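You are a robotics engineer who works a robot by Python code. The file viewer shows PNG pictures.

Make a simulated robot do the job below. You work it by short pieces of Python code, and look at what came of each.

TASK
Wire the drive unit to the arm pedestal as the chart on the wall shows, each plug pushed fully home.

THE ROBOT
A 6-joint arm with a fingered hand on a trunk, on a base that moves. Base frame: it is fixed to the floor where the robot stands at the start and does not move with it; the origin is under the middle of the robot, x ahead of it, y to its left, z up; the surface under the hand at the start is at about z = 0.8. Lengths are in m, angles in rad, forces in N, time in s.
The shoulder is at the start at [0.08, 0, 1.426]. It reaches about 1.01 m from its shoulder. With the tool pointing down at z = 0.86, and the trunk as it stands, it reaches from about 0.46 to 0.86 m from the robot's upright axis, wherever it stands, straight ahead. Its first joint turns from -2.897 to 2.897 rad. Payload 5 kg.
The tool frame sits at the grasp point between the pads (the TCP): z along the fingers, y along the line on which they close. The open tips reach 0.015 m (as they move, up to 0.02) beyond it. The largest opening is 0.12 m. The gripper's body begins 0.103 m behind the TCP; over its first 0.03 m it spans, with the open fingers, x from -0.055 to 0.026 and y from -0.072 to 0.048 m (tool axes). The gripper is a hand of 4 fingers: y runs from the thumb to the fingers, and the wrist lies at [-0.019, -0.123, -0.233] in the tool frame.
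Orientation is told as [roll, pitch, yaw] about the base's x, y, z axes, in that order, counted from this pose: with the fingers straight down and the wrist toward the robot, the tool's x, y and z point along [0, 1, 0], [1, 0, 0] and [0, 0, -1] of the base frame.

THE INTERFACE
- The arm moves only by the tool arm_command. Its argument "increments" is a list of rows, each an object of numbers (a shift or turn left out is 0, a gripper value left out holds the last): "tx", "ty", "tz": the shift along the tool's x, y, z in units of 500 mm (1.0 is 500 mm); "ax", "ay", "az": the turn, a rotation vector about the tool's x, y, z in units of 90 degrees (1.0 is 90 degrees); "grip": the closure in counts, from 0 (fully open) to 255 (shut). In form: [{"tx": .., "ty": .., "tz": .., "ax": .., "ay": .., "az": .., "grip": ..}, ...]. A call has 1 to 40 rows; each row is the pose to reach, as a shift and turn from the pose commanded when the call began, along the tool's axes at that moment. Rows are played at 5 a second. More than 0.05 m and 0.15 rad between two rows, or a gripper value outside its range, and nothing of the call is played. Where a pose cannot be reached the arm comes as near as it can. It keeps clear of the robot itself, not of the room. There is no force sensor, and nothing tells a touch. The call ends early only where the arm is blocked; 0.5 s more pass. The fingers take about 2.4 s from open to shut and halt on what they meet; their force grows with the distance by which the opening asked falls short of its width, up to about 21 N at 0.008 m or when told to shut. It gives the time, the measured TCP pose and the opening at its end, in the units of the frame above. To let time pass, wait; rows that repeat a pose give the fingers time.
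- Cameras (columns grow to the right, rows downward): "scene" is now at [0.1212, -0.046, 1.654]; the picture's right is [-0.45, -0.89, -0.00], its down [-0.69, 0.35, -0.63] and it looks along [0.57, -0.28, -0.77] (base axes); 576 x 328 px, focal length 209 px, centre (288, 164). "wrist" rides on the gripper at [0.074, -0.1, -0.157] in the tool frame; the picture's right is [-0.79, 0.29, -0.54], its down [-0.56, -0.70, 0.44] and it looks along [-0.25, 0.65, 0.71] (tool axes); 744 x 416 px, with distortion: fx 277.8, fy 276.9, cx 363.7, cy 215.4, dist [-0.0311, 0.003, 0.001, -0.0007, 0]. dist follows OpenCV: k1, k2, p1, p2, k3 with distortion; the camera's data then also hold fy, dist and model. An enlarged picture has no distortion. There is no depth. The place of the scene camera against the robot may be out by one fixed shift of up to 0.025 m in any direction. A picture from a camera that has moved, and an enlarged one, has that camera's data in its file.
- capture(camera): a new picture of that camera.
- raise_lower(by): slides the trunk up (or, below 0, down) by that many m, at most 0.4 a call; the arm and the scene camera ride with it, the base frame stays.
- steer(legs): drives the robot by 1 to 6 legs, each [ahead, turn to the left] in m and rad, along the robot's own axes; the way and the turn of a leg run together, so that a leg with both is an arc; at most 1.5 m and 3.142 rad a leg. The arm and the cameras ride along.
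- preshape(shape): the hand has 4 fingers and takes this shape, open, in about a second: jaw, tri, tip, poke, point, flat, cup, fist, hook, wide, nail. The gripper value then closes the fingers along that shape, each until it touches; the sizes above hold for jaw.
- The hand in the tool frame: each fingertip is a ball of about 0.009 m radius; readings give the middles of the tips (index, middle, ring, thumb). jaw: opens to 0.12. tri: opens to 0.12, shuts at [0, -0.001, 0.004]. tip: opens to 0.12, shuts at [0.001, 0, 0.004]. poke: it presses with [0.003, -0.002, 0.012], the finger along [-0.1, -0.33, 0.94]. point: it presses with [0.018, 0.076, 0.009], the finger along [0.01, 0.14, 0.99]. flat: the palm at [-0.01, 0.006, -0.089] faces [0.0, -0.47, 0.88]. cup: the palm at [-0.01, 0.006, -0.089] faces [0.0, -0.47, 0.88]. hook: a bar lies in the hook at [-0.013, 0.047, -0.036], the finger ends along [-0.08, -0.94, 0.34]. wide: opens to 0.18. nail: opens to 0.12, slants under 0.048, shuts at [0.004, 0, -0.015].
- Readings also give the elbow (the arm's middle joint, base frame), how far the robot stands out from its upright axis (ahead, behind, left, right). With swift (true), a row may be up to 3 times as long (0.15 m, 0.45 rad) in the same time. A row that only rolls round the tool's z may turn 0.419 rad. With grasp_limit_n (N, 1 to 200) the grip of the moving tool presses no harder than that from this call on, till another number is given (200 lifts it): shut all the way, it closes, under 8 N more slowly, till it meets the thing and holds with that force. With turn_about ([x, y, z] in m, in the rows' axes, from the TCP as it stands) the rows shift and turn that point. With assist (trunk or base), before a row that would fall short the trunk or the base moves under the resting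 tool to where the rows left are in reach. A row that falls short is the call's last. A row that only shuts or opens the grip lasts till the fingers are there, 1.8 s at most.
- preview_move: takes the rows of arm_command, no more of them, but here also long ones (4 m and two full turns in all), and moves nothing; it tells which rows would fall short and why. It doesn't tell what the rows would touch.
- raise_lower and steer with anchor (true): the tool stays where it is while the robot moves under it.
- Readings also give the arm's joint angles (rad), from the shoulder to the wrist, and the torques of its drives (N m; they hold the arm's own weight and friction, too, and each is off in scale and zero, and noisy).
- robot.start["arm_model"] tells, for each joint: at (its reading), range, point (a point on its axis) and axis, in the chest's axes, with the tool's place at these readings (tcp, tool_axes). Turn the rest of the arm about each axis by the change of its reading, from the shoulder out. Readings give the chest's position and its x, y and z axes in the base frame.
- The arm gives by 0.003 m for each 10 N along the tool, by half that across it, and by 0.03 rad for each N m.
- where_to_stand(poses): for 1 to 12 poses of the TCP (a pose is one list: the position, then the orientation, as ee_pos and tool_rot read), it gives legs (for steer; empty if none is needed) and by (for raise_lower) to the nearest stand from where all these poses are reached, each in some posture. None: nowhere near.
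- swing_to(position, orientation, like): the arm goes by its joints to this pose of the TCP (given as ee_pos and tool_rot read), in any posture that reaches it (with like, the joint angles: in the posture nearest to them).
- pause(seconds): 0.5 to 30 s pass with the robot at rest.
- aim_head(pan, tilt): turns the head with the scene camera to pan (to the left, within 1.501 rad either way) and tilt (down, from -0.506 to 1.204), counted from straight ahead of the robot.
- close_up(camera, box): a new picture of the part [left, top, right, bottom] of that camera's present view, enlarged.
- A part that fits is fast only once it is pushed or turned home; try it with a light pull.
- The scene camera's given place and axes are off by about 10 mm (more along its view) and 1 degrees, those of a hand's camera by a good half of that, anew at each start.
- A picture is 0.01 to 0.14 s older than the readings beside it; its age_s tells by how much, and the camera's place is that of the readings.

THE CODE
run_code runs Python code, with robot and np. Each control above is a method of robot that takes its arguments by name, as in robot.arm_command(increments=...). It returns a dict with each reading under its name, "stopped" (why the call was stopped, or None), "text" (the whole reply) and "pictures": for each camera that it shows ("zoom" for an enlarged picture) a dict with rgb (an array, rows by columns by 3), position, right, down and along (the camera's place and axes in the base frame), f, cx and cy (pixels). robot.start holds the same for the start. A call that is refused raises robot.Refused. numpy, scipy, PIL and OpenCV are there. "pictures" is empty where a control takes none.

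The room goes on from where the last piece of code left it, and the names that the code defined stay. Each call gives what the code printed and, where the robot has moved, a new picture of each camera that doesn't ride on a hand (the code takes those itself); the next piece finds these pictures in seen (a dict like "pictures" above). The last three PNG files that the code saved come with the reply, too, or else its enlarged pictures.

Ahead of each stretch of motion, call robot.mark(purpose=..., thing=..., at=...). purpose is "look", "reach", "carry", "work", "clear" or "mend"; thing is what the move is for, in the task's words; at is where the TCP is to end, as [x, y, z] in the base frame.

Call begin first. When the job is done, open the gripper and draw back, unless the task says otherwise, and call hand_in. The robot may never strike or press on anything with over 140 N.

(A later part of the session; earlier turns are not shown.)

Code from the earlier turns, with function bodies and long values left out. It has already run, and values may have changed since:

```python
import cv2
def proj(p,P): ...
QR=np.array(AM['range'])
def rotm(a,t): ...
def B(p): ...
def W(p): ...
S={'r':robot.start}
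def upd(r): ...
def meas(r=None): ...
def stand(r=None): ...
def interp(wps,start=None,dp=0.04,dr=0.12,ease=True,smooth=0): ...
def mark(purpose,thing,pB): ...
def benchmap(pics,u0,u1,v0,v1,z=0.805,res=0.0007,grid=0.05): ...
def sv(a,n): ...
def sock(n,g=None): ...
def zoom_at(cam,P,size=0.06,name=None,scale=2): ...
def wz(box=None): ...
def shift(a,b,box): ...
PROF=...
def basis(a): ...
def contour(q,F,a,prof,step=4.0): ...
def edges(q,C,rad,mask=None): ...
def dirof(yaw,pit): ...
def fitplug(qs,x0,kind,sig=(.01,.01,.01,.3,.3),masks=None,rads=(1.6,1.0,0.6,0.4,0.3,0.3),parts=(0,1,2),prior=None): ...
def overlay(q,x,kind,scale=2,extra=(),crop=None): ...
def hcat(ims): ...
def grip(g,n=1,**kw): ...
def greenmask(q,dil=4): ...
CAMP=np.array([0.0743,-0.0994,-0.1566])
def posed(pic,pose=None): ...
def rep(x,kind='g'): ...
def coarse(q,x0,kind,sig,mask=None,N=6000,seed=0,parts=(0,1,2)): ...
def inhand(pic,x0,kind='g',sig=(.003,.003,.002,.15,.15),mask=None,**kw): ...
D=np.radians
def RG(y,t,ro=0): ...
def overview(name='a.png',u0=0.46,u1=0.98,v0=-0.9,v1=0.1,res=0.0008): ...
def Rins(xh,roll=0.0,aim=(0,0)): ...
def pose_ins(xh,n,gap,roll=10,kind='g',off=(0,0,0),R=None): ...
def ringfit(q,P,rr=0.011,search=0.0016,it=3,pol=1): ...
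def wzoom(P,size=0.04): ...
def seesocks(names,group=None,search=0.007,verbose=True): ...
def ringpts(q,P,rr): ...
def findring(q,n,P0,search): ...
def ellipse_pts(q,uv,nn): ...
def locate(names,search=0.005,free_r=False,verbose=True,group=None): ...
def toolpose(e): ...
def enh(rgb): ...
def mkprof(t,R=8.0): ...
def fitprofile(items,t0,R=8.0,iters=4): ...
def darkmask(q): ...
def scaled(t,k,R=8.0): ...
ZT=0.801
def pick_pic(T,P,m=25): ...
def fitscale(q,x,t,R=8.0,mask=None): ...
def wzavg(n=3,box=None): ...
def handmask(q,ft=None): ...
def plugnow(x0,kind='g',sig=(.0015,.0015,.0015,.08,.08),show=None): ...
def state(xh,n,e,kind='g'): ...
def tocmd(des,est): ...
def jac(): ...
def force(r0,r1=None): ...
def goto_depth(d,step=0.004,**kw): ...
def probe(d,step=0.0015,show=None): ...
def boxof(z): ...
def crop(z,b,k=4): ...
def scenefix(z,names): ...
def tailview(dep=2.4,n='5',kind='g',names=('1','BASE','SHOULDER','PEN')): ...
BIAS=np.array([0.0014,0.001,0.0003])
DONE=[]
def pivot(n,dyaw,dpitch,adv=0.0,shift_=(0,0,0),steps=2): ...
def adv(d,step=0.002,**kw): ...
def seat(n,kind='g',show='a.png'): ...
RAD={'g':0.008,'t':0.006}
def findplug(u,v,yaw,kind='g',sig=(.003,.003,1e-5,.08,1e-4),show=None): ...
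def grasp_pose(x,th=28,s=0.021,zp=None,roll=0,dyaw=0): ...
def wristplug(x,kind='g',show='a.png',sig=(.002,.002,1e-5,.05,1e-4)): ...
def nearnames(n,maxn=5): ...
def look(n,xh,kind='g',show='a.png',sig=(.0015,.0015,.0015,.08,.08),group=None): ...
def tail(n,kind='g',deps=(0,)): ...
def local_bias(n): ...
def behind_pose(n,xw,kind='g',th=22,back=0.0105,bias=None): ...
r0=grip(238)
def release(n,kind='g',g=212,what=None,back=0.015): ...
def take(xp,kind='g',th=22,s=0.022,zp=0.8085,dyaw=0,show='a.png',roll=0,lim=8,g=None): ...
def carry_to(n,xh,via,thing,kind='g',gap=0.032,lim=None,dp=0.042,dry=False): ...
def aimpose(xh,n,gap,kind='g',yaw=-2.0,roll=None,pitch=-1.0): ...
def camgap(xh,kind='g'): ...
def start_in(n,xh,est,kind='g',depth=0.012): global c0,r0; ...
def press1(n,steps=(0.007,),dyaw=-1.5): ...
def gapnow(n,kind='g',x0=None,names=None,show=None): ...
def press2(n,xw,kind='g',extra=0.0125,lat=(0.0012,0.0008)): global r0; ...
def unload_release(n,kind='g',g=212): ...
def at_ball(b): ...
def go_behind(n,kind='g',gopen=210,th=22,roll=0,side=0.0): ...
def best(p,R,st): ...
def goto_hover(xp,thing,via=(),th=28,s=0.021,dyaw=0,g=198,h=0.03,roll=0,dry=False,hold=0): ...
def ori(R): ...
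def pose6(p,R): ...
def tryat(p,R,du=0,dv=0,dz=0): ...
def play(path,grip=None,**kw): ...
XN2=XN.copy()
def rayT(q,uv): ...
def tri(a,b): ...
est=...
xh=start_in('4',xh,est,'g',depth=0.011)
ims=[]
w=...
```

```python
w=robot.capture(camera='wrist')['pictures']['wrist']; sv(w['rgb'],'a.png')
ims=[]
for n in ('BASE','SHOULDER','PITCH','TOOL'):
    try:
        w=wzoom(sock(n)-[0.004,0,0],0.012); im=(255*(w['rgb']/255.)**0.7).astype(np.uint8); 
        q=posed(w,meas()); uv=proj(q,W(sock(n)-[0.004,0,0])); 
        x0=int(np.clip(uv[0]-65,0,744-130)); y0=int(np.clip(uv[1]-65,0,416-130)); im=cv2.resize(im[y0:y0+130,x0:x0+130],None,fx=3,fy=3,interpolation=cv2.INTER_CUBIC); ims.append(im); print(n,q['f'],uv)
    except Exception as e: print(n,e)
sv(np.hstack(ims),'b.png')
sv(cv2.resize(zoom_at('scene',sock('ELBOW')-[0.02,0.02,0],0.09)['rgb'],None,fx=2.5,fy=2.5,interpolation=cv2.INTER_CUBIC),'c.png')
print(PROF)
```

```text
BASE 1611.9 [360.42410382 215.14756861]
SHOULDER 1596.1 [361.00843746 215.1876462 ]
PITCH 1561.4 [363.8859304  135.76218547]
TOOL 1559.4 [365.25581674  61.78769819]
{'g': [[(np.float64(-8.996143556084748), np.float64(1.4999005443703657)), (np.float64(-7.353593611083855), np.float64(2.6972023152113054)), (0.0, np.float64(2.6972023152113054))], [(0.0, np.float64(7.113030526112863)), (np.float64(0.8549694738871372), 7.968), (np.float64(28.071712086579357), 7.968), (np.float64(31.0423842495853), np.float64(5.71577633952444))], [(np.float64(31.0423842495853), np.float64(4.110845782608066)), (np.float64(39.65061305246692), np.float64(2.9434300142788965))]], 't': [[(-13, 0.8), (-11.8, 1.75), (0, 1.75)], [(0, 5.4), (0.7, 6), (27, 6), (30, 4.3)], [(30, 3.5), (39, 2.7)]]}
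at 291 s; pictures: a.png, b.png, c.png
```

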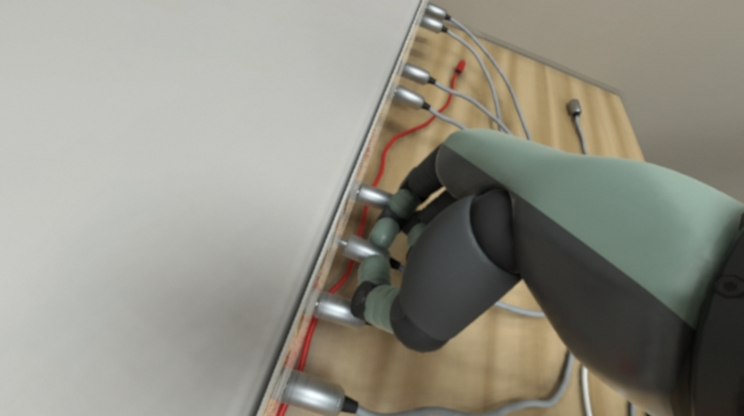

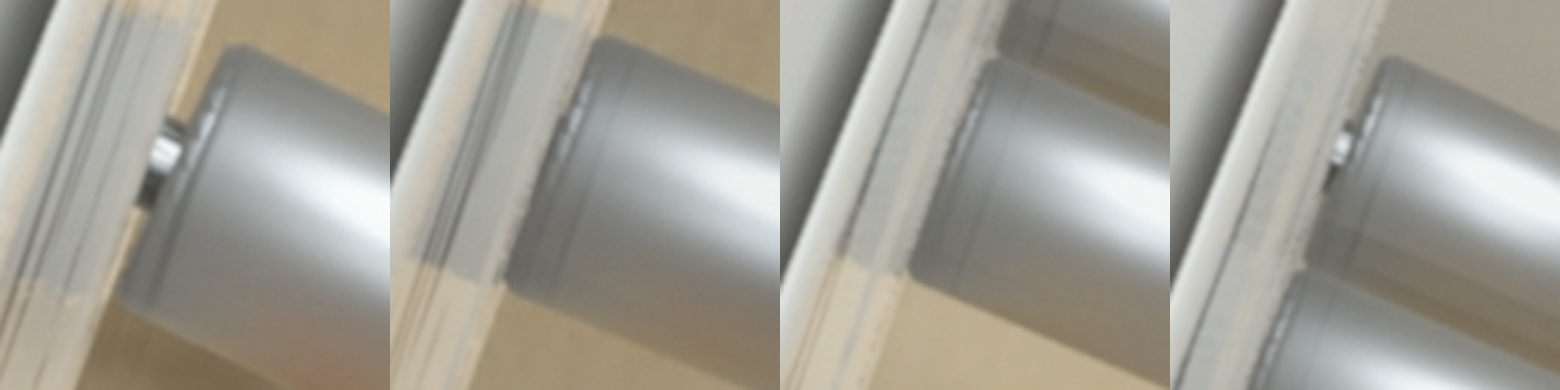

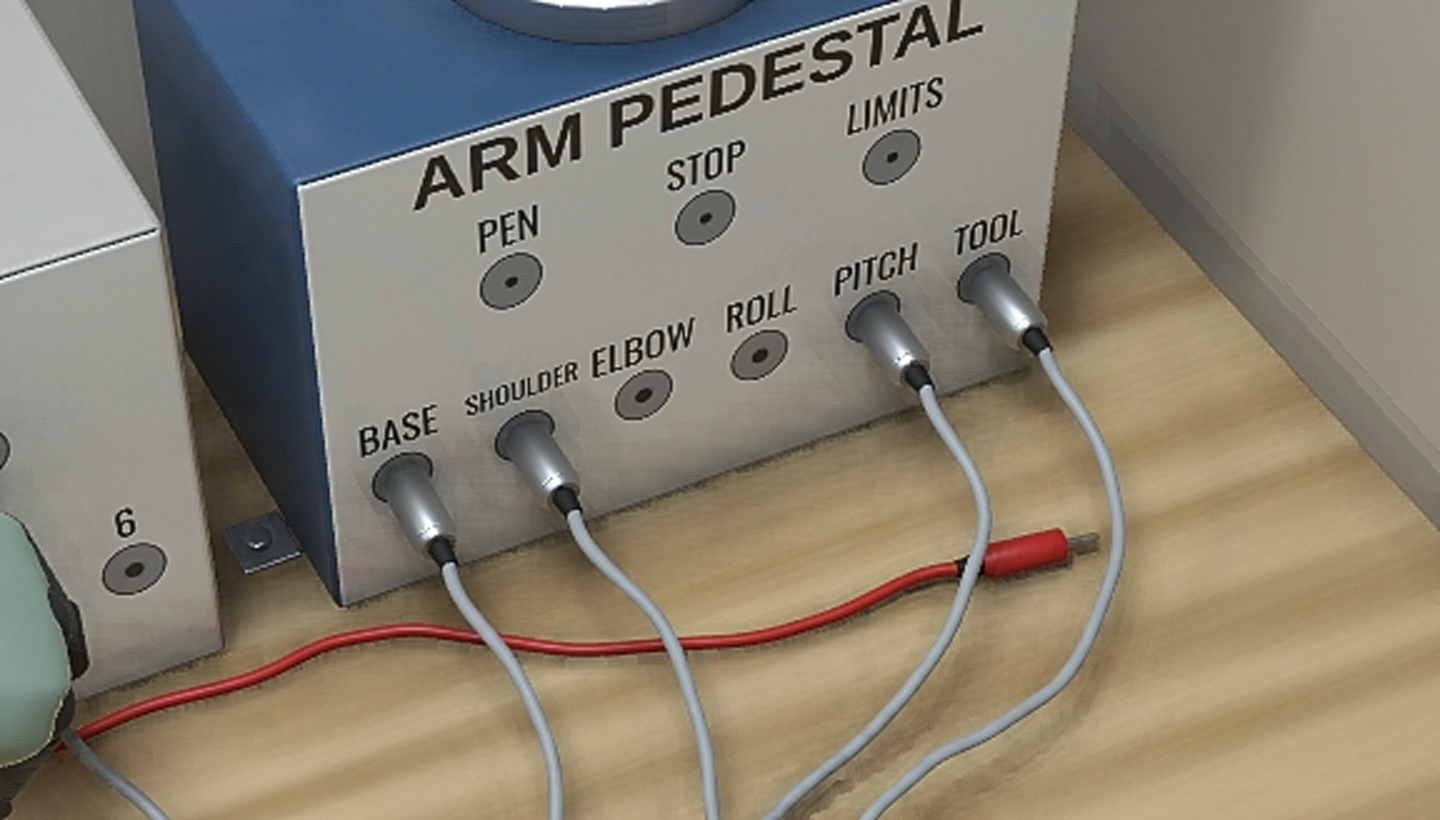

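```python
def rollabout(n,dr,adv=0.0,lat=(0,0),step=0.0025):
    p,R=S['cmd']; o=sock(n)-S['bias']; Q=rotm(np.array([1.,0,0]),D(dr)); pn=o+Q@(p-o)+[adv,lat[0],lat[1]]
    r=play(interp([(pn,Q@R,step)],ease=False,dr=0.03)); print('F',force(r0).round(1),'hand %.1f'%((meas()[0][0]-S['u0'])*1e3),r['fingertips'][0],r['fingertips'][3])
rollabout('4',-3,0.0015)
w=wzoom(sock('4')-[0.018,0.0,0],0.06); sv((255*(w['rgb']/255.)**0.6).astype(np.uint8),'a.png')
```

```text
t 291.4 at [ 0.8837 -0.3425  0.8437] err mm [-4.  -0.2  0.7] mrad [-0.1 -2.  -6.4] open 0.0096
F [ 9.4 -1.3 -2.5] hand 7.0 [0.0043, 0.0174, -0.0154] [0.001, -0.0086, -0.0167]
at 291 s; pictures: scene, a.png
```

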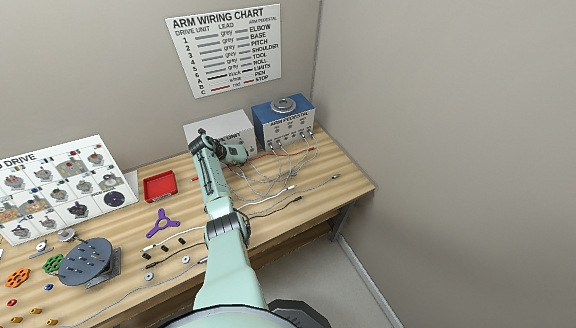

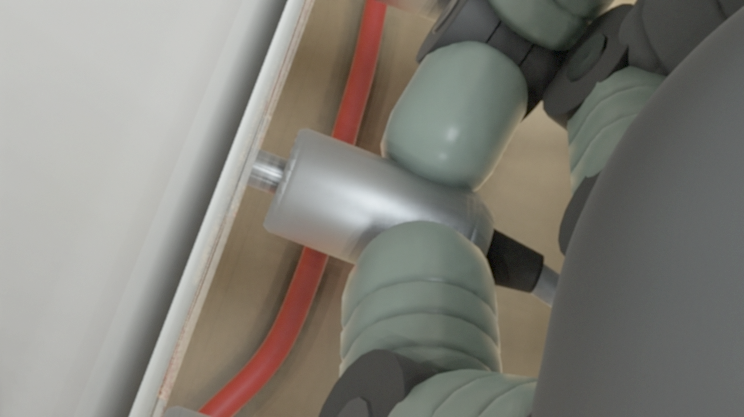

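```python
rollabout('4',0,0.0045)
rollabout('4',0,0.003)
w=wzoom(sock('4')-[0.018,0.0,0],0.06); sv((255*(w['rgb']/255.)**0.6).astype(np.uint8),'a.png')
```

```text
t 292.2 at [ 0.8869 -0.343   0.8453] err mm [-5.2 -0.7  2.3] mrad [-3.2 -2.9 -8.5] open 0.0095
F [12.4 -1.1 -3.7] hand 10.3 [0.0043, 0.0174, -0.0154] [0.0007, -0.0081, -0.0181]
t 292.7 at [ 0.8881 -0.3428  0.8452] err mm [-7.  -0.5  2.2] mrad [ -7.1  -0.7 -11.3] open 0.0096
F [15.9 -0.2 -4. ] hand 11.5 [0.0043, 0.0174, -0.0154] [0.0007, -0.0081, -0.0181]
at 293 s; pictures: scene, a.png
```

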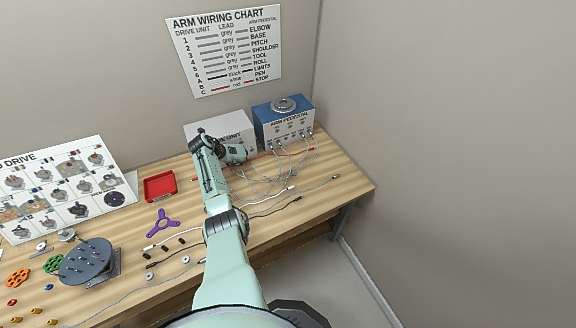

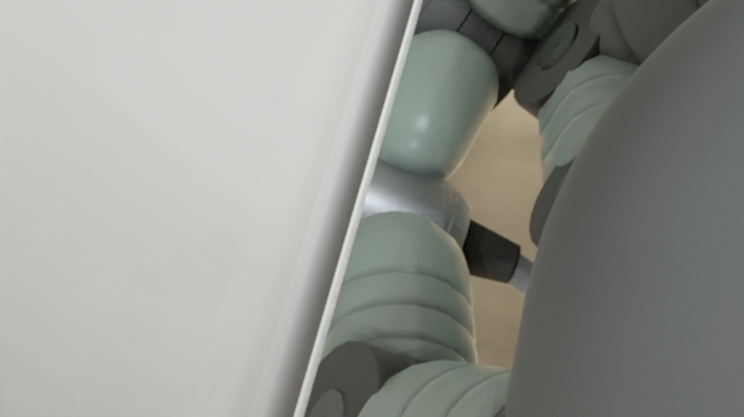

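```python
def lift_off(n,kind='g',g=213,cy=0.0,back=0.006,up=0.03):
    p,R=S['cmd']; unload=meas()[0][0]-S['bias'][0]-p[0]; p1=p+[min(0,unload)-0.001,0,0.0005]
    mark('clear','plug in '+n,p1+[-back,-cy,up])
    play([(p1,R)]+[(p1+[0,-cy*k/4,0.0003*k],R) for k in (0,1,2,3,4,4)],grip=[None]+[g]*6)
    p2=S['cmd'][0]
    play(interp([(p2+[0,0,0.014],R,0.007),(p2+[-back,0,up],R,0.016)],ease=False))
def pins(names,k=1.5,name='a.png'):
    ims=[]
    for n in names:
        w=wzoom(sock(n)-[0.004,0,0],0.012); im=(255*(w['rgb']/255.)**0.7).astype(np.uint8)
        q=posed(w,meas()); uv=proj(q,W(sock(n)-[0.004,0,0])); dist=np.linalg.norm(B(q['position'])-sock(n)); h=int(min(200,0.013*q['f']/dist))
        x0=int(np.clip(uv[0]-h,0,744-2*h)); y0=int(np.clip(uv[1]-h,0,416-2*h)); im=cv2.resize(im[y0:y0+2*h,x0:x0+2*h],(300,300),interpolation=cv2.INTER_CUBIC); cv2.putText(im,n,(5,290),0,0.7,(255,0,0),2); ims.append(im)
    print('cam',(meas()[0]+meas()[1]@CAMP).round(4))
    ims+= [np.zeros((300,300,3),np.uint8)]*((-len(ims))%5 if len(ims)>5 else 0)
    sv(np.vstack([np.hstack(ims[i:i+5]) for i in range(0,len(ims),5)]),name)
lift_off('4',cy=0.0045,back=0.008)
pins(['2','3','4','5'])
```

```text
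t 295.1 at [ 0.8865 -0.3426  0.8469] err mm [0.9 4.2 2.2] mrad [-7.1 -1.7  0.6] open 0.0205
t 296.4 at [ 0.8784 -0.3463  0.8736] err mm [ 0.8  0.5 -1.1] mrad [-1.2 -4.   2.3] open 0.0224
cam [ 0.9    -0.2696  1.0568]
at 296 s; pictures: scene, a.png
```

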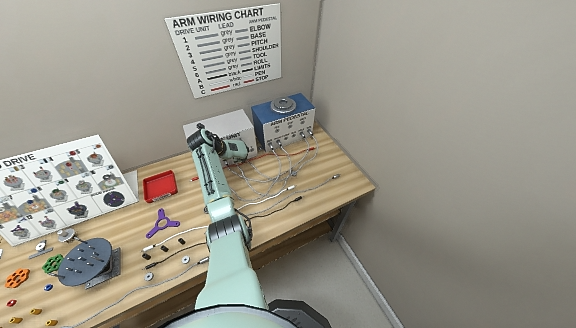

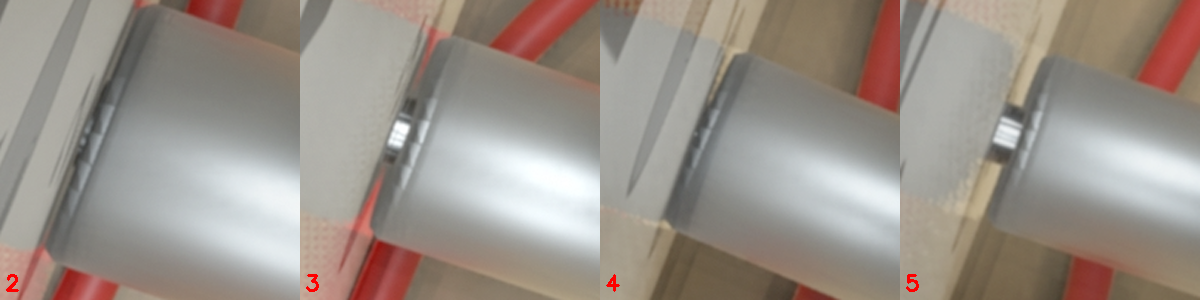

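```python
DONE.append('4')
im=overview('a.png',v1=0.15)
xb=findplug(0.6177,-0.7574,-90)
try: xp=findplug(0.6158,-0.1415,90)
except Exception as e: print(e)
```

```text
plug [ 0.6176 -0.7577] yaw -88.9 inl 0.98 sc 1.05
plug [ 0.6154 -0.1416] yaw 91.6 inl 0.88 sc 0.44
at 296 s; pictures: a.png
```

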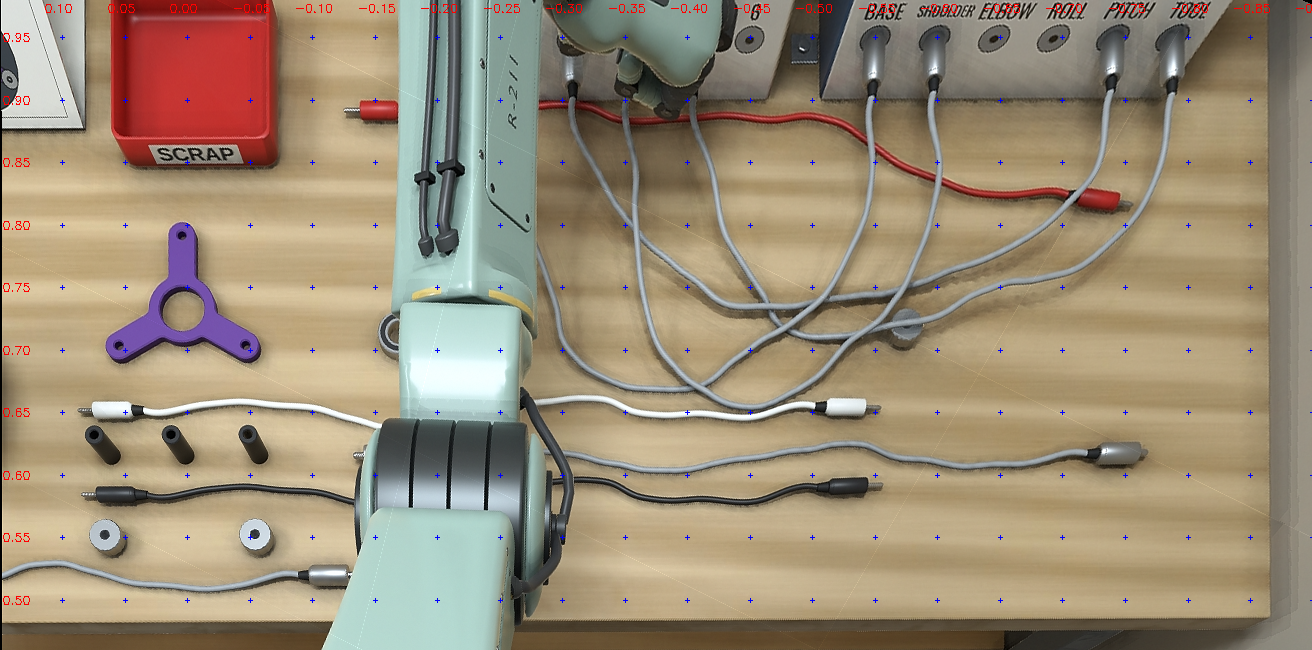

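```python
xp=np.array([0.6160,-0.1400,ZT+0.008,D(89.8),0])
p,R=S['cmd']
via=[(p+[-0.04,0.015,0.045],RG(6,21,5)),(np.array([0.68,-0.22,0.92]),RG(66,21,0))]
ok=goto_hover(xp+[-0.002,0,0,0,0],'left plug of the third grey lead',via=via,th=21,s=0.022,g=None)
if ok: xp=wristplug(xp,sig=(.003,.003,1e-5,.03,1e-4))
def wmap(c,half=0.05,z=0.8035,name='b.png',res=0.00014):
    p,R=meas(); q=posed(wzoom(np.r_[c[:2],z],half*1.3),(S['cmd'][0]+BIAS,S['cmd'][1]))
    im=benchmap([q],c[0]-half,c[0]+half,c[1]-half,c[1]+half,z=z,res=res,grid=0.01); sv(im,name); return im
_=wmap([0.62,-0.16])
```

```text
rows 17 min margin 0.43 max joint step 0.15 end q [ 0.12 -0.13  1.97  0.38 -1.22 -0.  ]
t 300.7 at [ 0.6145 -0.1611  0.8223] err mm [ 1.5 -0.3 -0.7] mrad [-3.5 -3.  -0.8] open 0.0213
wrist plug [ 0.6153 -0.1397] yaw 90.0 moved [-0.7  0.3] inl 0.98 sc 0.87
at 301 s; pictures: scene, a.png, b.png
```

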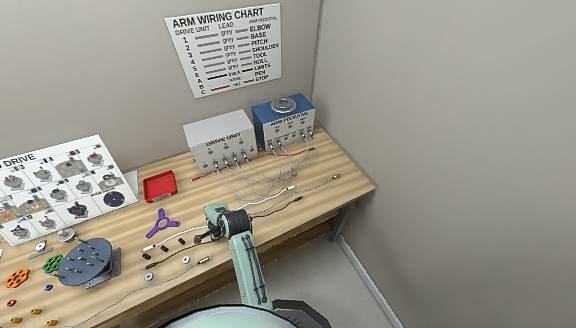

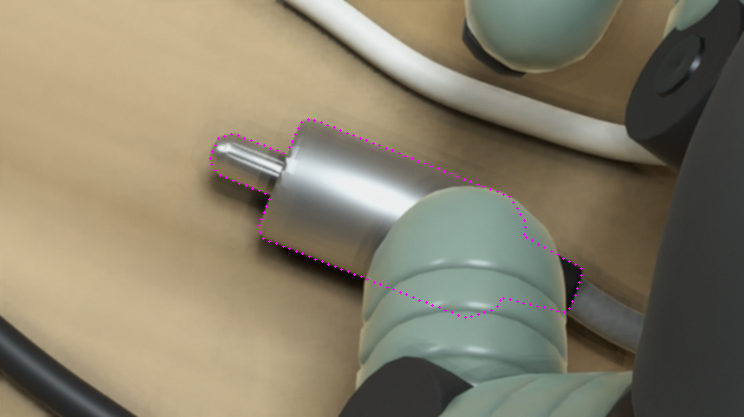

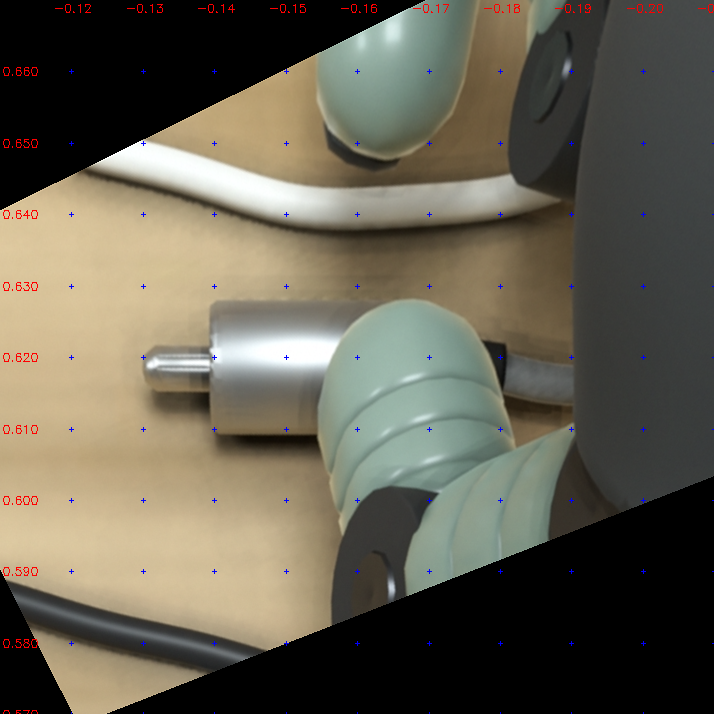

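```python
def take(xp,kind='g',th=22,s=0.022,zp=0.8085,dyaw=0,show='a.png',roll=0,lim=8,g=None,rake=0.0):
    pg,Rg=grasp_pose(xp,th,s,zp,roll,dyaw); ra=S['r']; yv=np.r_[Rg[:2,1],0]; yv/=np.linalg.norm(yv)
    wps=[(pg+[0,0,0.009],Rg,0.009)]
    if rake: wps+=[(pg-rake*yv+[0,0,0.006],Rg,0.005)]
    wps+=[(pg-rake*yv,Rg,0.0045)]
    r=play(interp(wps,ease=False,dr=0.06),grip=g); F=force(ra); print('  tips',r['fingertips'][0],r['fingertips'][3],'F',F.round(1))
    if F[2]<-6.5: print('pressing on something'); sv(wzoom(xp[:3]-0.015*dirof(xp[3],0),0.06)['rgb'],show); return None
    r=grip(255,grasp_limit_n=lim)
    if r['opening']>2*RAD[kind]-0.0015: r=grip(255)
    print('  F',force(ra).round(1))
    ft=np.array(r['fingertips']); p,R=S['cmd'][0]+BIAS,S['cmd'][1]; a=R.T@dirof(xp[3]+D(dyaw),0); x0=np.r_[R.T@(xp[:3]-rake*yv-p),np.arctan2(a[1],a[0]),np.arcsin(a[2])]; x0[1]=0.5*(ft[0][1]+ft[3][1])
    return plugnow(x0,kind,sig=(.0015,.002,.001,.08,.03),show=show)
xh=take(xp,'g',th=21,rake=0.005)
```

```text
t 302.2 at [ 0.6106 -0.16    0.7942] err mm [1.1 0.5 1.7] mrad [-1.5 -6.   4.8] open 0.0207
  tips [0.0046, 0.0207, -0.0143] [0.0024, -0.0194, -0.017] F [-0.6  0.  -4.5]
t 303.3 open 0.0104 [0.0052, 0.0125, -0.0145] [0.0028, -0.0173, -0.0176] None
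  F [-0.4  0.6 -4.4]
face [23.1 -2.9 -4.9] yaw,tilt [-2.6 21.3] pinch s 21.9 off [-1.2  0.4  3.2]
  n 172 inl 0.95 sc 0.91 tips [0.0052, 0.0125, -0.0145] [0.0028, -0.0173, -0.0176]
at 303 s; pictures: scene, a.png
```

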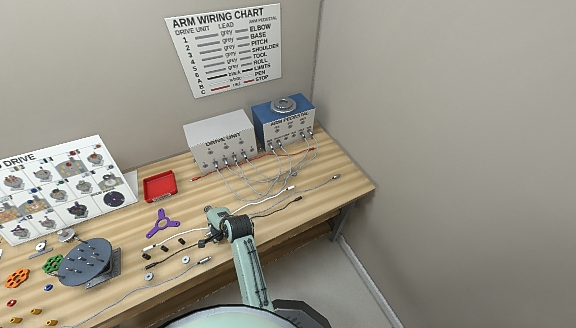

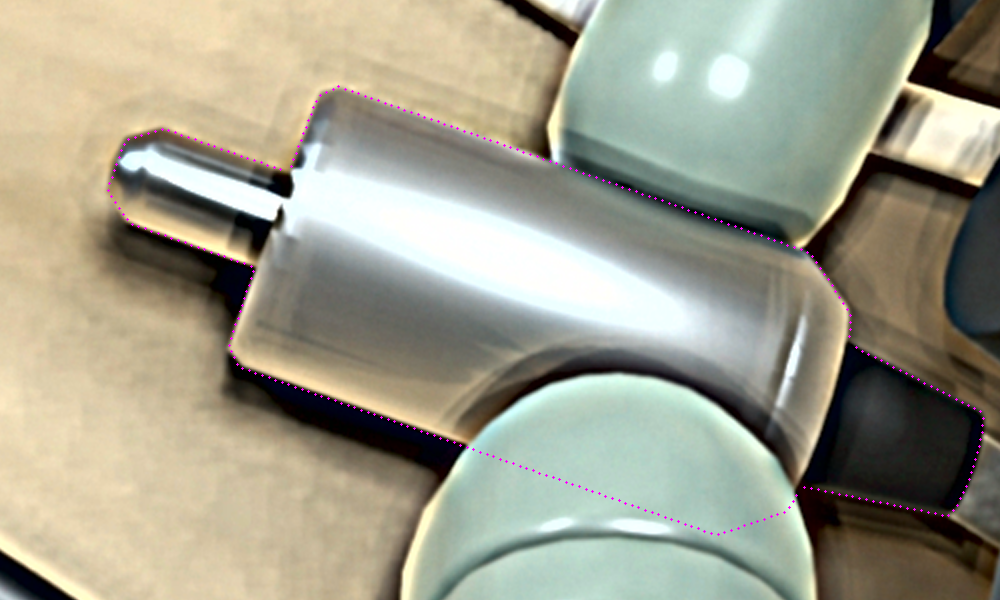

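```python
ROLL=-5
p,R=S['cmd']
via=[(p+[0,0,0.016],R,0.008),(np.array([0.635,-0.19,0.91]),RG(74,20,0)),(np.array([0.72,-0.225,0.98]),RG(32,19,-2)),(np.array([0.80,-0.22,0.95]),RG(4,19,-4))]
ok=carry_to('1',XN2,via,'grey lead plug to socket 1','g',gap=0.03,lim=12)
if ok:
    grip(255,grasp_limit_n=200)
    xh,est=look('1',XN2,sig=(.002,.002,.002,.08,.12))
```

```text
rows 22 min margin 0.23 max joint step 0.36 end q [-0.22  0.81  0.7  -0.79 -1.46  2.01]
t 307.9 at [ 0.8453 -0.2182  0.8423] err mm [ 0.7  0.1 -0.1] mrad [-1.7  2.9  1.6] open 0.0081
t 308.4 open 0.0073 [0.0062, 0.0106, -0.0151] [0.0026, -0.0162, -0.0164] None
  rings [('1', 60, 0.21), ('A', 60, 0.28)] corr [ 0.6 -0.3  0.4  0.5 -3.5 -2.8] r 11.010 b 0.03
face [23.1 -4.9 -2.3] yaw,tilt [-8.7 25.6] pinch s 22.7 off [-1.6  1.   3.6]
  n 173 inl 0.80 sc 0.87 tips [0.0062, 0.0106, -0.0151] [0.0026, -0.0162, -0.0164]
tip-socket [-30.1   3.2  -3.3] dir deg [ 5.5 -8. ] p-cmd [1.2 0.7 0.1] rot [-0.5  1.1  3.3]
at 309 s; pictures: scene, a.png
```

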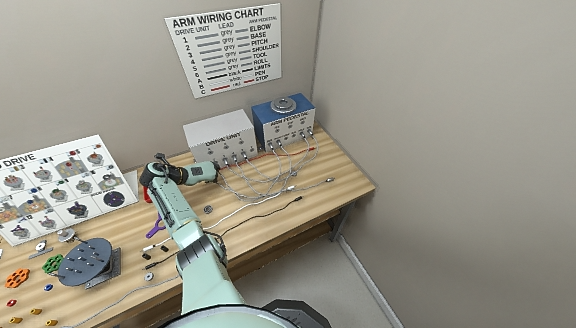

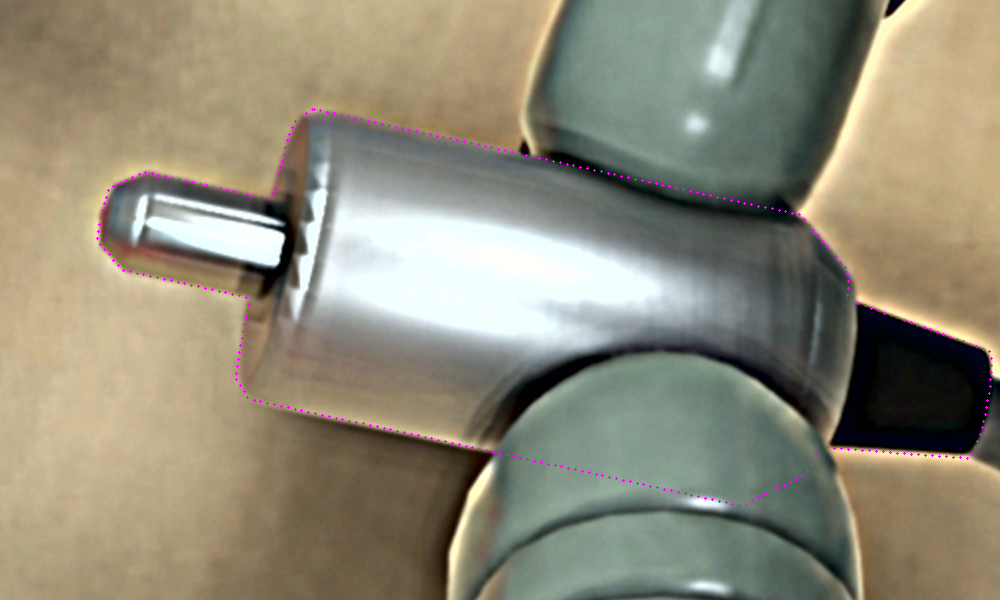

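```python
q=S['qh']; uv=proj(q,W(xh[:3]))
im=q['rgb']; x0=int(uv[0]-110); y0=int(uv[1]-100); sv(cv2.resize((255*(im[y0:y0+200,x0:x0+220]/255.)**0.7).astype(np.uint8),None,fx=4,fy=4,interpolation=cv2.INTER_CUBIC),'a.png'); print(x0,y0,q['f'])
```

```text
168 90 1716.7
at 309 s; pictures: a.png
```

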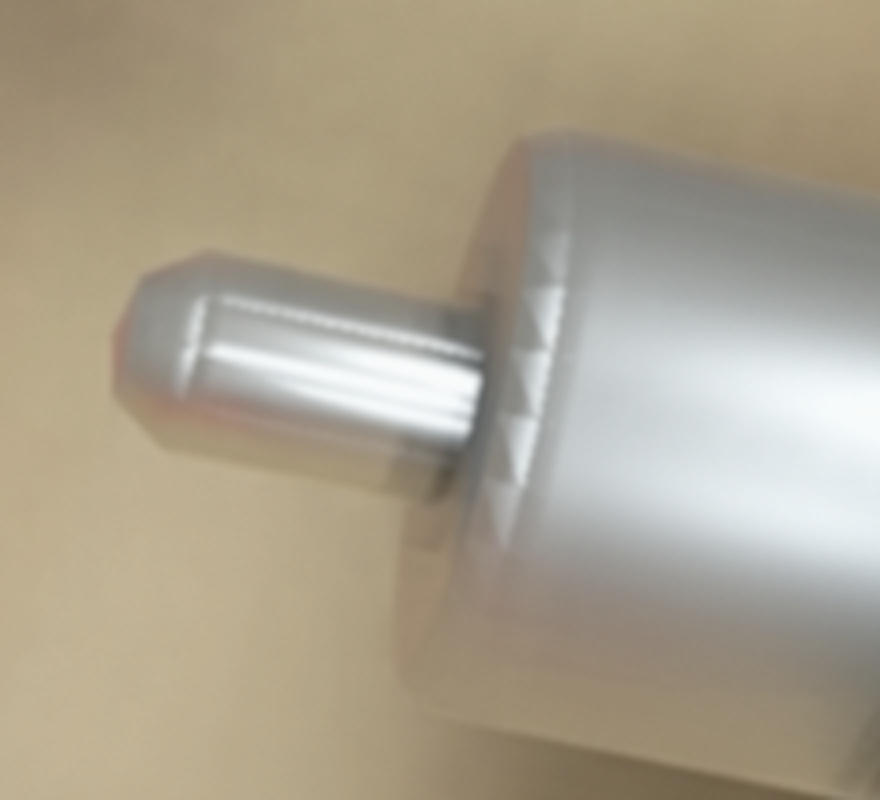

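```python
q=S['qh']; m=handmask(q)
def facing(x): v=CAMP-x[:3]; return float(dirof(*x[3:])@v/np.linalg.norm(v))
ims=[]
for tgt in (None,0.15):
    x0=xh.copy(); x0[3]=D(-13.9); x0[4]=D(15.6); x0[:3]=xh[:3]+0.004*(CAMP-xh[:3])/0.189
    pr=(lambda x:np.array([(facing(x)-tgt)/0.004])) if tgt else None
    x,info=fitplug([q],x0,'g',sig=(.01,.01,.01,.3,.3),masks=[m],rads=(.6,.4,.3,.25,.25),prior=pr); rep(x); print(facing(x),info['n'],info['inl'])
    qq=dict(q); qq['rgb']=enh(q['rgb']); ims.append(overlay(qq,x,'g',2,crop=(x[:3]-0.013*dirof(*x[3:]),1000,420)))
sv(np.vstack(ims),'a.png'); xnew=x
```

```text
face [23.6 -6.5 -4.8] yaw,tilt [-12.9  18.5] pinch s 22.0 off [-1.1  1.   3.9]
0.09902075704684751 166 0.9518072289156626
face [23.7 -6.9 -5.6] yaw,tilt [-14.3  16. ] pinch s 21.7 off [-1.   1.   4.2]
0.1487603674646543 167 0.8502994011976048
at 309 s; pictures: a.png
```

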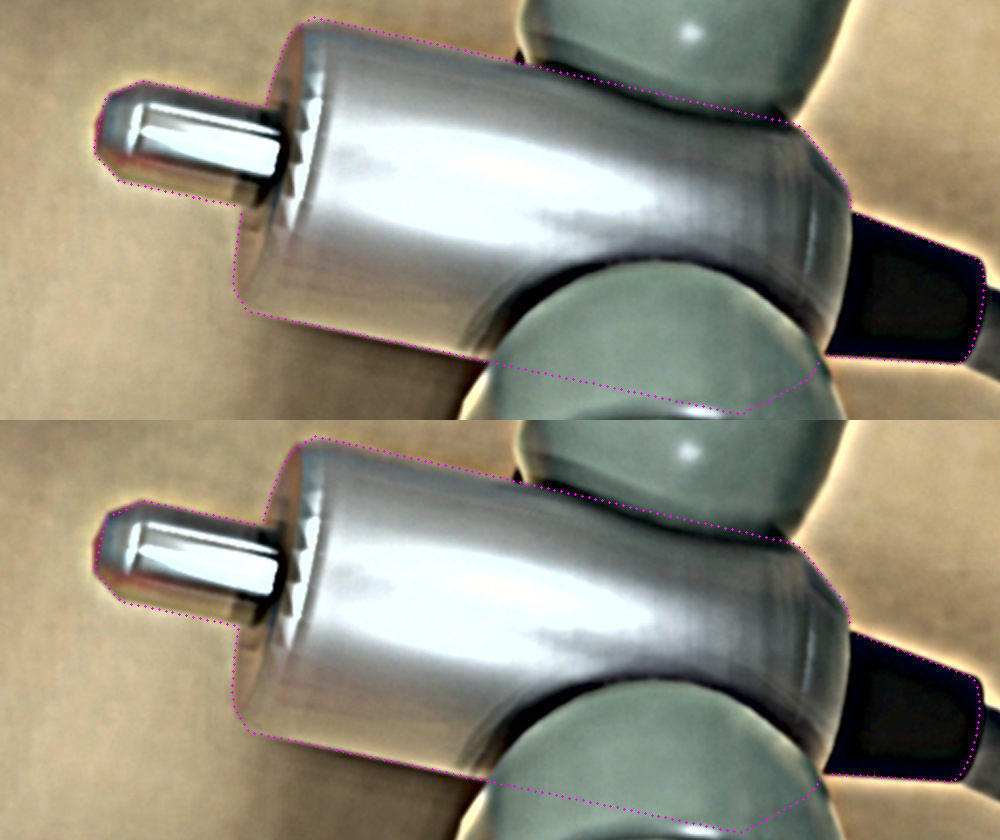

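```python
xh=xnew.copy(); xh[:3]=[0.0236,-0.0067,-0.0051]; xh[3:]=D(-13.4),D(17.6)
e=locate(nearnames('1'),search=0.005); est=state(xh,'1',e,'g'); print(camgap(xh))
S['what']='grey lead plug into socket 1'
gp=0.024; c=tocmd(aimpose(xh,'1',gp,'g',yaw=-1.0),est); mark('work',S['what'],c[0]+[gp+0.009,0,0])
play(interp([(c[0],c[1],0.007)],ease=False,dr=0.06)); xh,est=look('1',xh,'g',show='a.png',sig=(.0005,.0005,.0005,.01,.01)); print(facing(xh))
```

```text
rings [('1', 59, 0.23), ('A', 60, 0.28)] corr [ 0.4 -0.2  0.6  1.2 -2.4 -3. ] r 11.017 b 0.05
tip-socket [-30.5   5.8   0.4] dir deg [10.9 -0.8] p-cmd [ 1.2  0.5 -0. ] rot [-1.5  1.8  2.9]
0.0329283175005716
t 310.1 at [ 0.8516 -0.2169  0.8423] err mm [1.8 0.8 0.2] mrad [-1.3  1.6  2. ] open 0.006
face [23.9 -6.4 -4.9] yaw,tilt [-12.4  18. ] pinch s 21.4 off [-1.2  1.1  4.3]
  n 165 inl 0.92 sc 0.94 tips [0.0079, 0.01, -0.0153] [0.0026, -0.0162, -0.0164]
Traceback (most recent call last):
  File "code160", line 5, in <module>
    play(interp([(c[0],c[1],0.007)],ease=False,dr=0.06)); xh,est=look('1',xh,'g',show='a.png',sig=(.0005,.0005,.0005,.01,.01)); print(facing(xh))
                                                                 ~~~~^^^^^^^^^^^^^^^^^^^^^^^^^^^^^^^^^^^^^^^^^^^^^^^^^^^^^^^^^
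  File "code67", line 5, in look
    e=locate(nearnames(n),search=0.005,group=group); xh=plugnow(xh,kind,sig=sig,show=show); est=state(xh,n,e,kind); return xh,est
                                                                                                ~~~~~^^^^^^^^^^^^^
  File "code43", line 12, in state
    p,R=toolpose(e); a=R@dirof(*xh[3:]); tip=p+R@xh[:3]+PINL[kind]*a
        ~~~~~~~~^^^
  File "code39", line 75, in toolpose
    q=fix(S['wb'],'wrist',extra=e[:6]); q0=posed(S['wb']); Rc=RB.T@np.stack([q['right'],q['down'],q['along']],1); Rt=RB.T@np.stack([q0['right'],q0['down'],q0['along']],1)
                                ~^^^^
TypeError: 'NoneType' object is not subscriptable
at 310 s; pictures: scene, a.png
```

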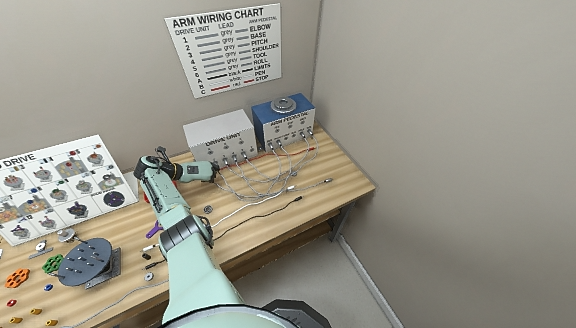

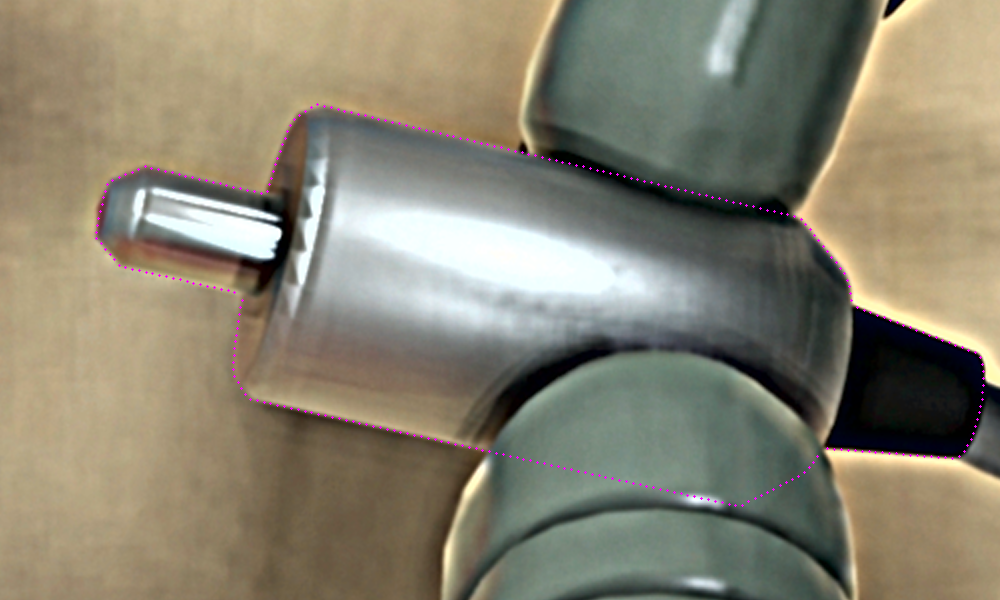

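```python
xh=plugnow(xh,'g',sig=(.0005,.0005,.0005,.01,.01))
pm,Rm=meas(); est=(pm+[0.0005,0.0005,0.0001],Rm); a=Rm@dirof(*xh[3:]); tip=est[0]+Rm@xh[:3]+0.009*a; print('tip-socket',((tip-sock('1'))*1e3).round(1),np.degrees(a[1:]).round(1))
w=wzoom(sock('1')-[0.015,0,0],0.04); q=posed(w,est); im=(255*(w['rgb']/255.)**0.7).astype(np.uint8)
for t in np.linspace(0,2*np.pi,24,endpoint=False):
    uv=proj(q,W(sock('1')+0.011*np.array([0,np.cos(t),np.sin(t)]))); cv2.circle(im,(int(round(uv[0])),int(round(uv[1]))),0,(255,0,255),1)
for P_ in (sock('1'),tip):
    uv=proj(q,W(P_)); cv2.drawMarker(im,(int(round(uv[0])),int(round(uv[1]))),(0,255,0),cv2.MARKER_CROSS,7,1)
sv(cv2.resize(im,None,fx=2,fy=2,interpolation=cv2.INTER_CUBIC),'a.png')
sv(cv2.resize(zoom_at('scene',sock('1')-[0.02,0.0,0],0.06)['rgb'],None,fx=2,fy=2,interpolation=cv2.INTER_CUBIC),'b.png')
```

```text
face [23.9 -6.4 -5. ] yaw,tilt [-12.5  17.9] pinch s 21.4 off [-1.2  1.1  4.3]
  n 166 inl 0.91 sc 0.93 tips [0.0079, 0.01, -0.0153] [0.0026, -0.0162, -0.0164]
tip-socket [-22.7   0.3   0.3] [-2.  -1.1]
at 310 s; pictures: a.png, b.png
```

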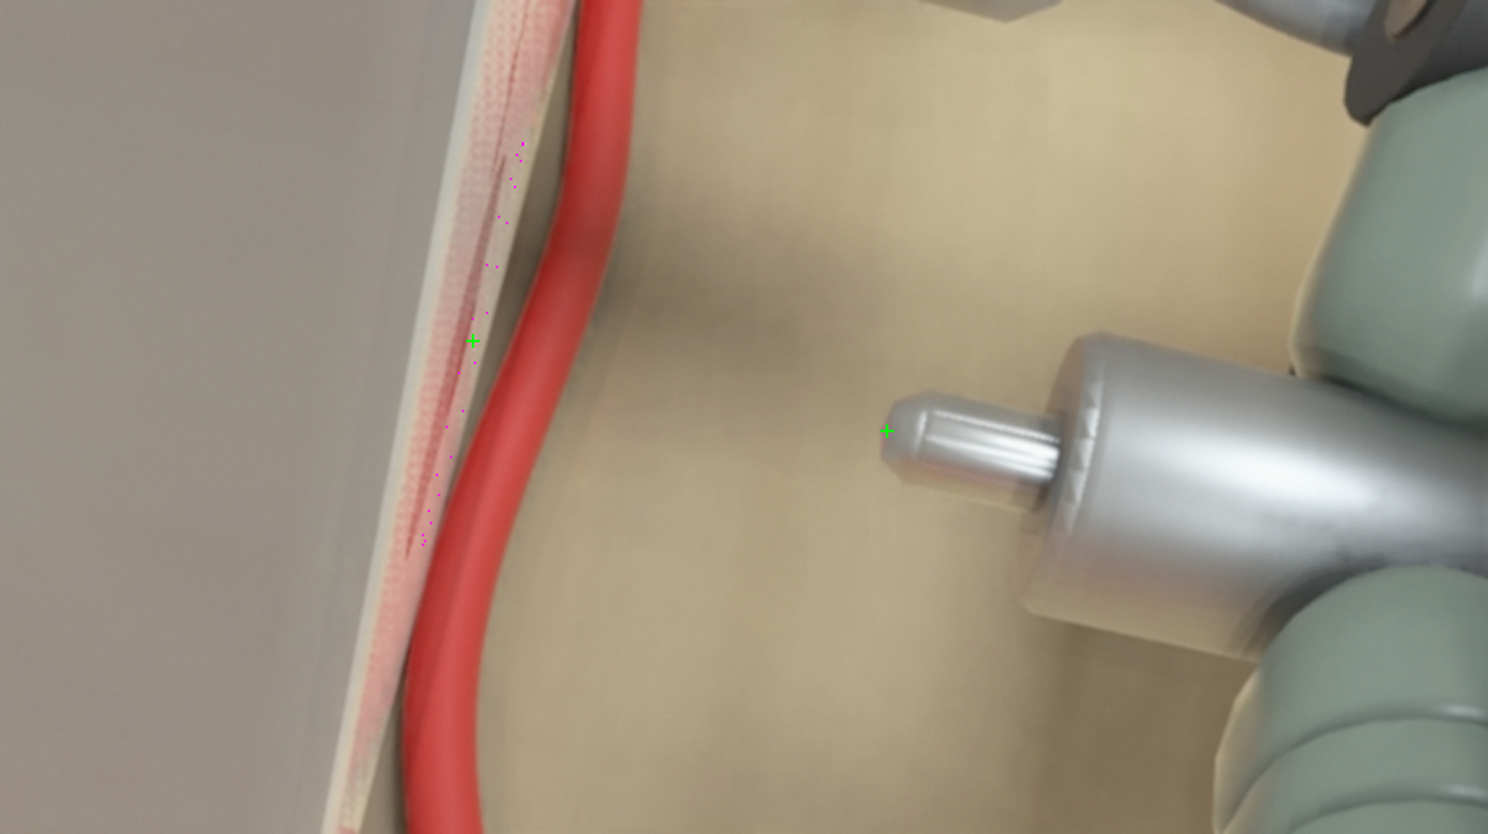

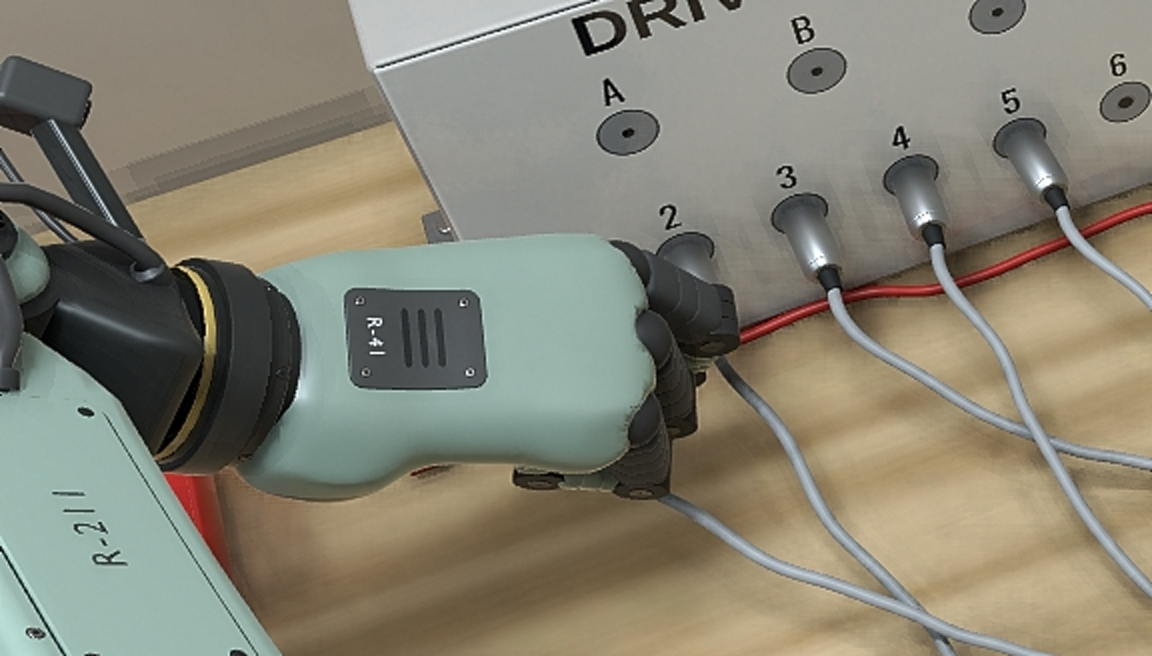

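```python
r0=S['r']; d=sock('1')+[0.0006,0.0005,0]-tip; p,R=S['cmd']; S['bias']=est[0]-p; S['u0']=meas()[0][0]+d[0]
r=play(interp([(p+d-[0.004,0,0],R,0.008),(p+d+[0.012,0,0],R,0.0025)],ease=False)); print('F',force(r0).round(1),'hand %.1f'%((meas()[0][0]-S['u0'])*1e3),r['fingertips'][0],r['fingertips'][3])
w=wzoom(sock('1')-[0.018,0.0,0],0.06); sv((255*(w['rgb']/255.)**0.6).astype(np.uint8),'a.png')
```

```text
t 312.4 at [ 0.8787 -0.2161  0.8399] err mm [-6.4  1.4 -2. ] mrad [-3.5  1.1  1.1] open 0.0065
F [10.9 -0.2  1.8] hand 3.8 [0.0085, 0.0112, -0.0152] [0.0026, -0.0162, -0.0164]
at 312 s; pictures: scene, a.png
```

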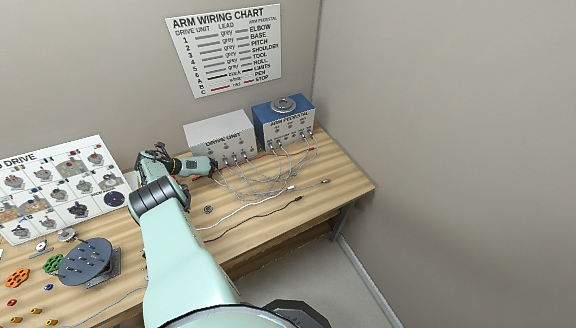

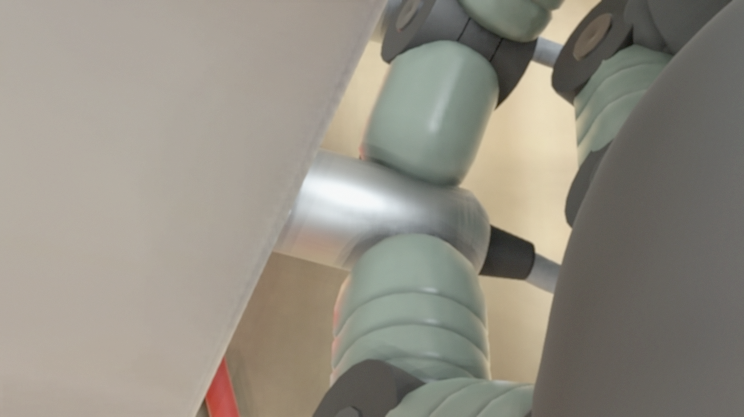

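```python
print(r0['text']); print(S['r']['text']); print(QR)
print(best(*S['cmd'],stand()))
```

```text
t: 310.1
ee_pos: [0.751, -0.4564, 0.8423]
tool_rot: [0.318, -0.089, -2.108]
opening: 0.006
shape: nail
fingertips: [[0.0079, 0.01, -0.0153], [-0.0111, -0.0011, -0.0705], [-0.0333, -0.0051, -0.0782], [0.0026, -0.0162, -0.0164]]
joint angles: [-0.251, 0.773, 0.0, 0.771, -0.785, -1.653, 2.142]
joint torques: [-0.25, 25.95, 0.36, 9.42, -1.55, -0.26, -0.07]
elbow: [0.4025, -0.2768, 1.093]
joints allow a turn about the tool's z of: [0.349, -4.014]
trunk travel left (down, up): [-0.637, 0.203]
robot x, y, heading: [0.0195, -0.2467, -0.293]
stands out: [0.829, 0.296, 0.338, 0.338]
chest position: [0.0174, -0.2416, 1.3591]
chest axes: [[0.9585, -0.285, -0.0001], [0.285, 0.9585, 0.0001], [0.0, -0.0001, 1.0]]
head pan, tilt: [-0.464, 0.883]
t: 312.4
ee_pos: [0.7771, -0.4636, 0.8399]
tool_rot: [0.319, -0.091, -2.109]
opening: 0.0065
shape: nail
fingertips: [[0.0085, 0.0112, -0.0152], [-0.0111, -0.0011, -0.0705], [-0.0333, -0.0051, -0.0782], [0.0026, -0.0162, -0.0164]]
joint angles: [-0.241, 1.052, 0.0, 0.187, -0.794, -1.431, 2.349]
joint torques: [0.59, 35.29, 0.17, 12.21, -2.66, 2.28, 0.31]
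elbow: [0.4696, -0.2809, 1.1912]
joints allow a turn about the tool's z of: [0.0, 0.0]
trunk travel left (down, up): [-0.637, 0.203]
robot x, y, heading: [0.0194, -0.2466, -0.293]
stands out: [0.86, 0.296, 0.338, 0.338]
chest position: [0.0143, -0.241, 1.3573]
chest axes: [[0.9585, -0.2851, 0.0015], [0.2851, 0.9585, -0.0002], [-0.0013, 0.0006, 1.0]]
head pan, tilt: [-0.464, 0.883]
[[-2.86234  2.86234]
 [-1.15192  2.16421]
 [ 0.       0.     ]
 [ 0.03491  2.56563]
 [-2.86234  2.86234]
 [-2.00713  2.00713]
 [-3.00197  3.00197]]
None
at 312 s; pictures: none, as the robot has not moved
```

```python
p,R=S['cmd']; play([(p-[0.0055,0,0],R)]); m0=meas()[0]
r=upd(robot.raise_lower(by=-0.06,anchor=True)); print(r['stopped'],np.round(stand(),4),r['joint angles'],((meas()[0]-m0)*1e3).round(1),((meas()[0]-S['cmd'][0])*1e3).round(1),r['fingertips'][0],r['fingertips'][3])
r0=S['r']
w=wzoom(sock('1')-[0.018,0.0,0],0.06); sv((255*(w['rgb']/255.)**0.6).astype(np.uint8),'a.png')
```

```text
t 313.0 at [ 0.88   -0.2166  0.8417] err mm [ 0.4  1.  -0.2] mrad [-0.8 -0.6  6.2] open 0.0065
None [ 0.0871 -0.2257  0.0077  1.3571] [-0.243, 1.122, 0.0, 0.04, -0.803, -1.375, 2.405] [-0.2  0.   0.3] [0.2 1.  0.1] [0.0078, 0.0102, -0.0151] [0.0032, -0.0157, -0.0172]
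at 314 s; pictures: scene, a.png
```

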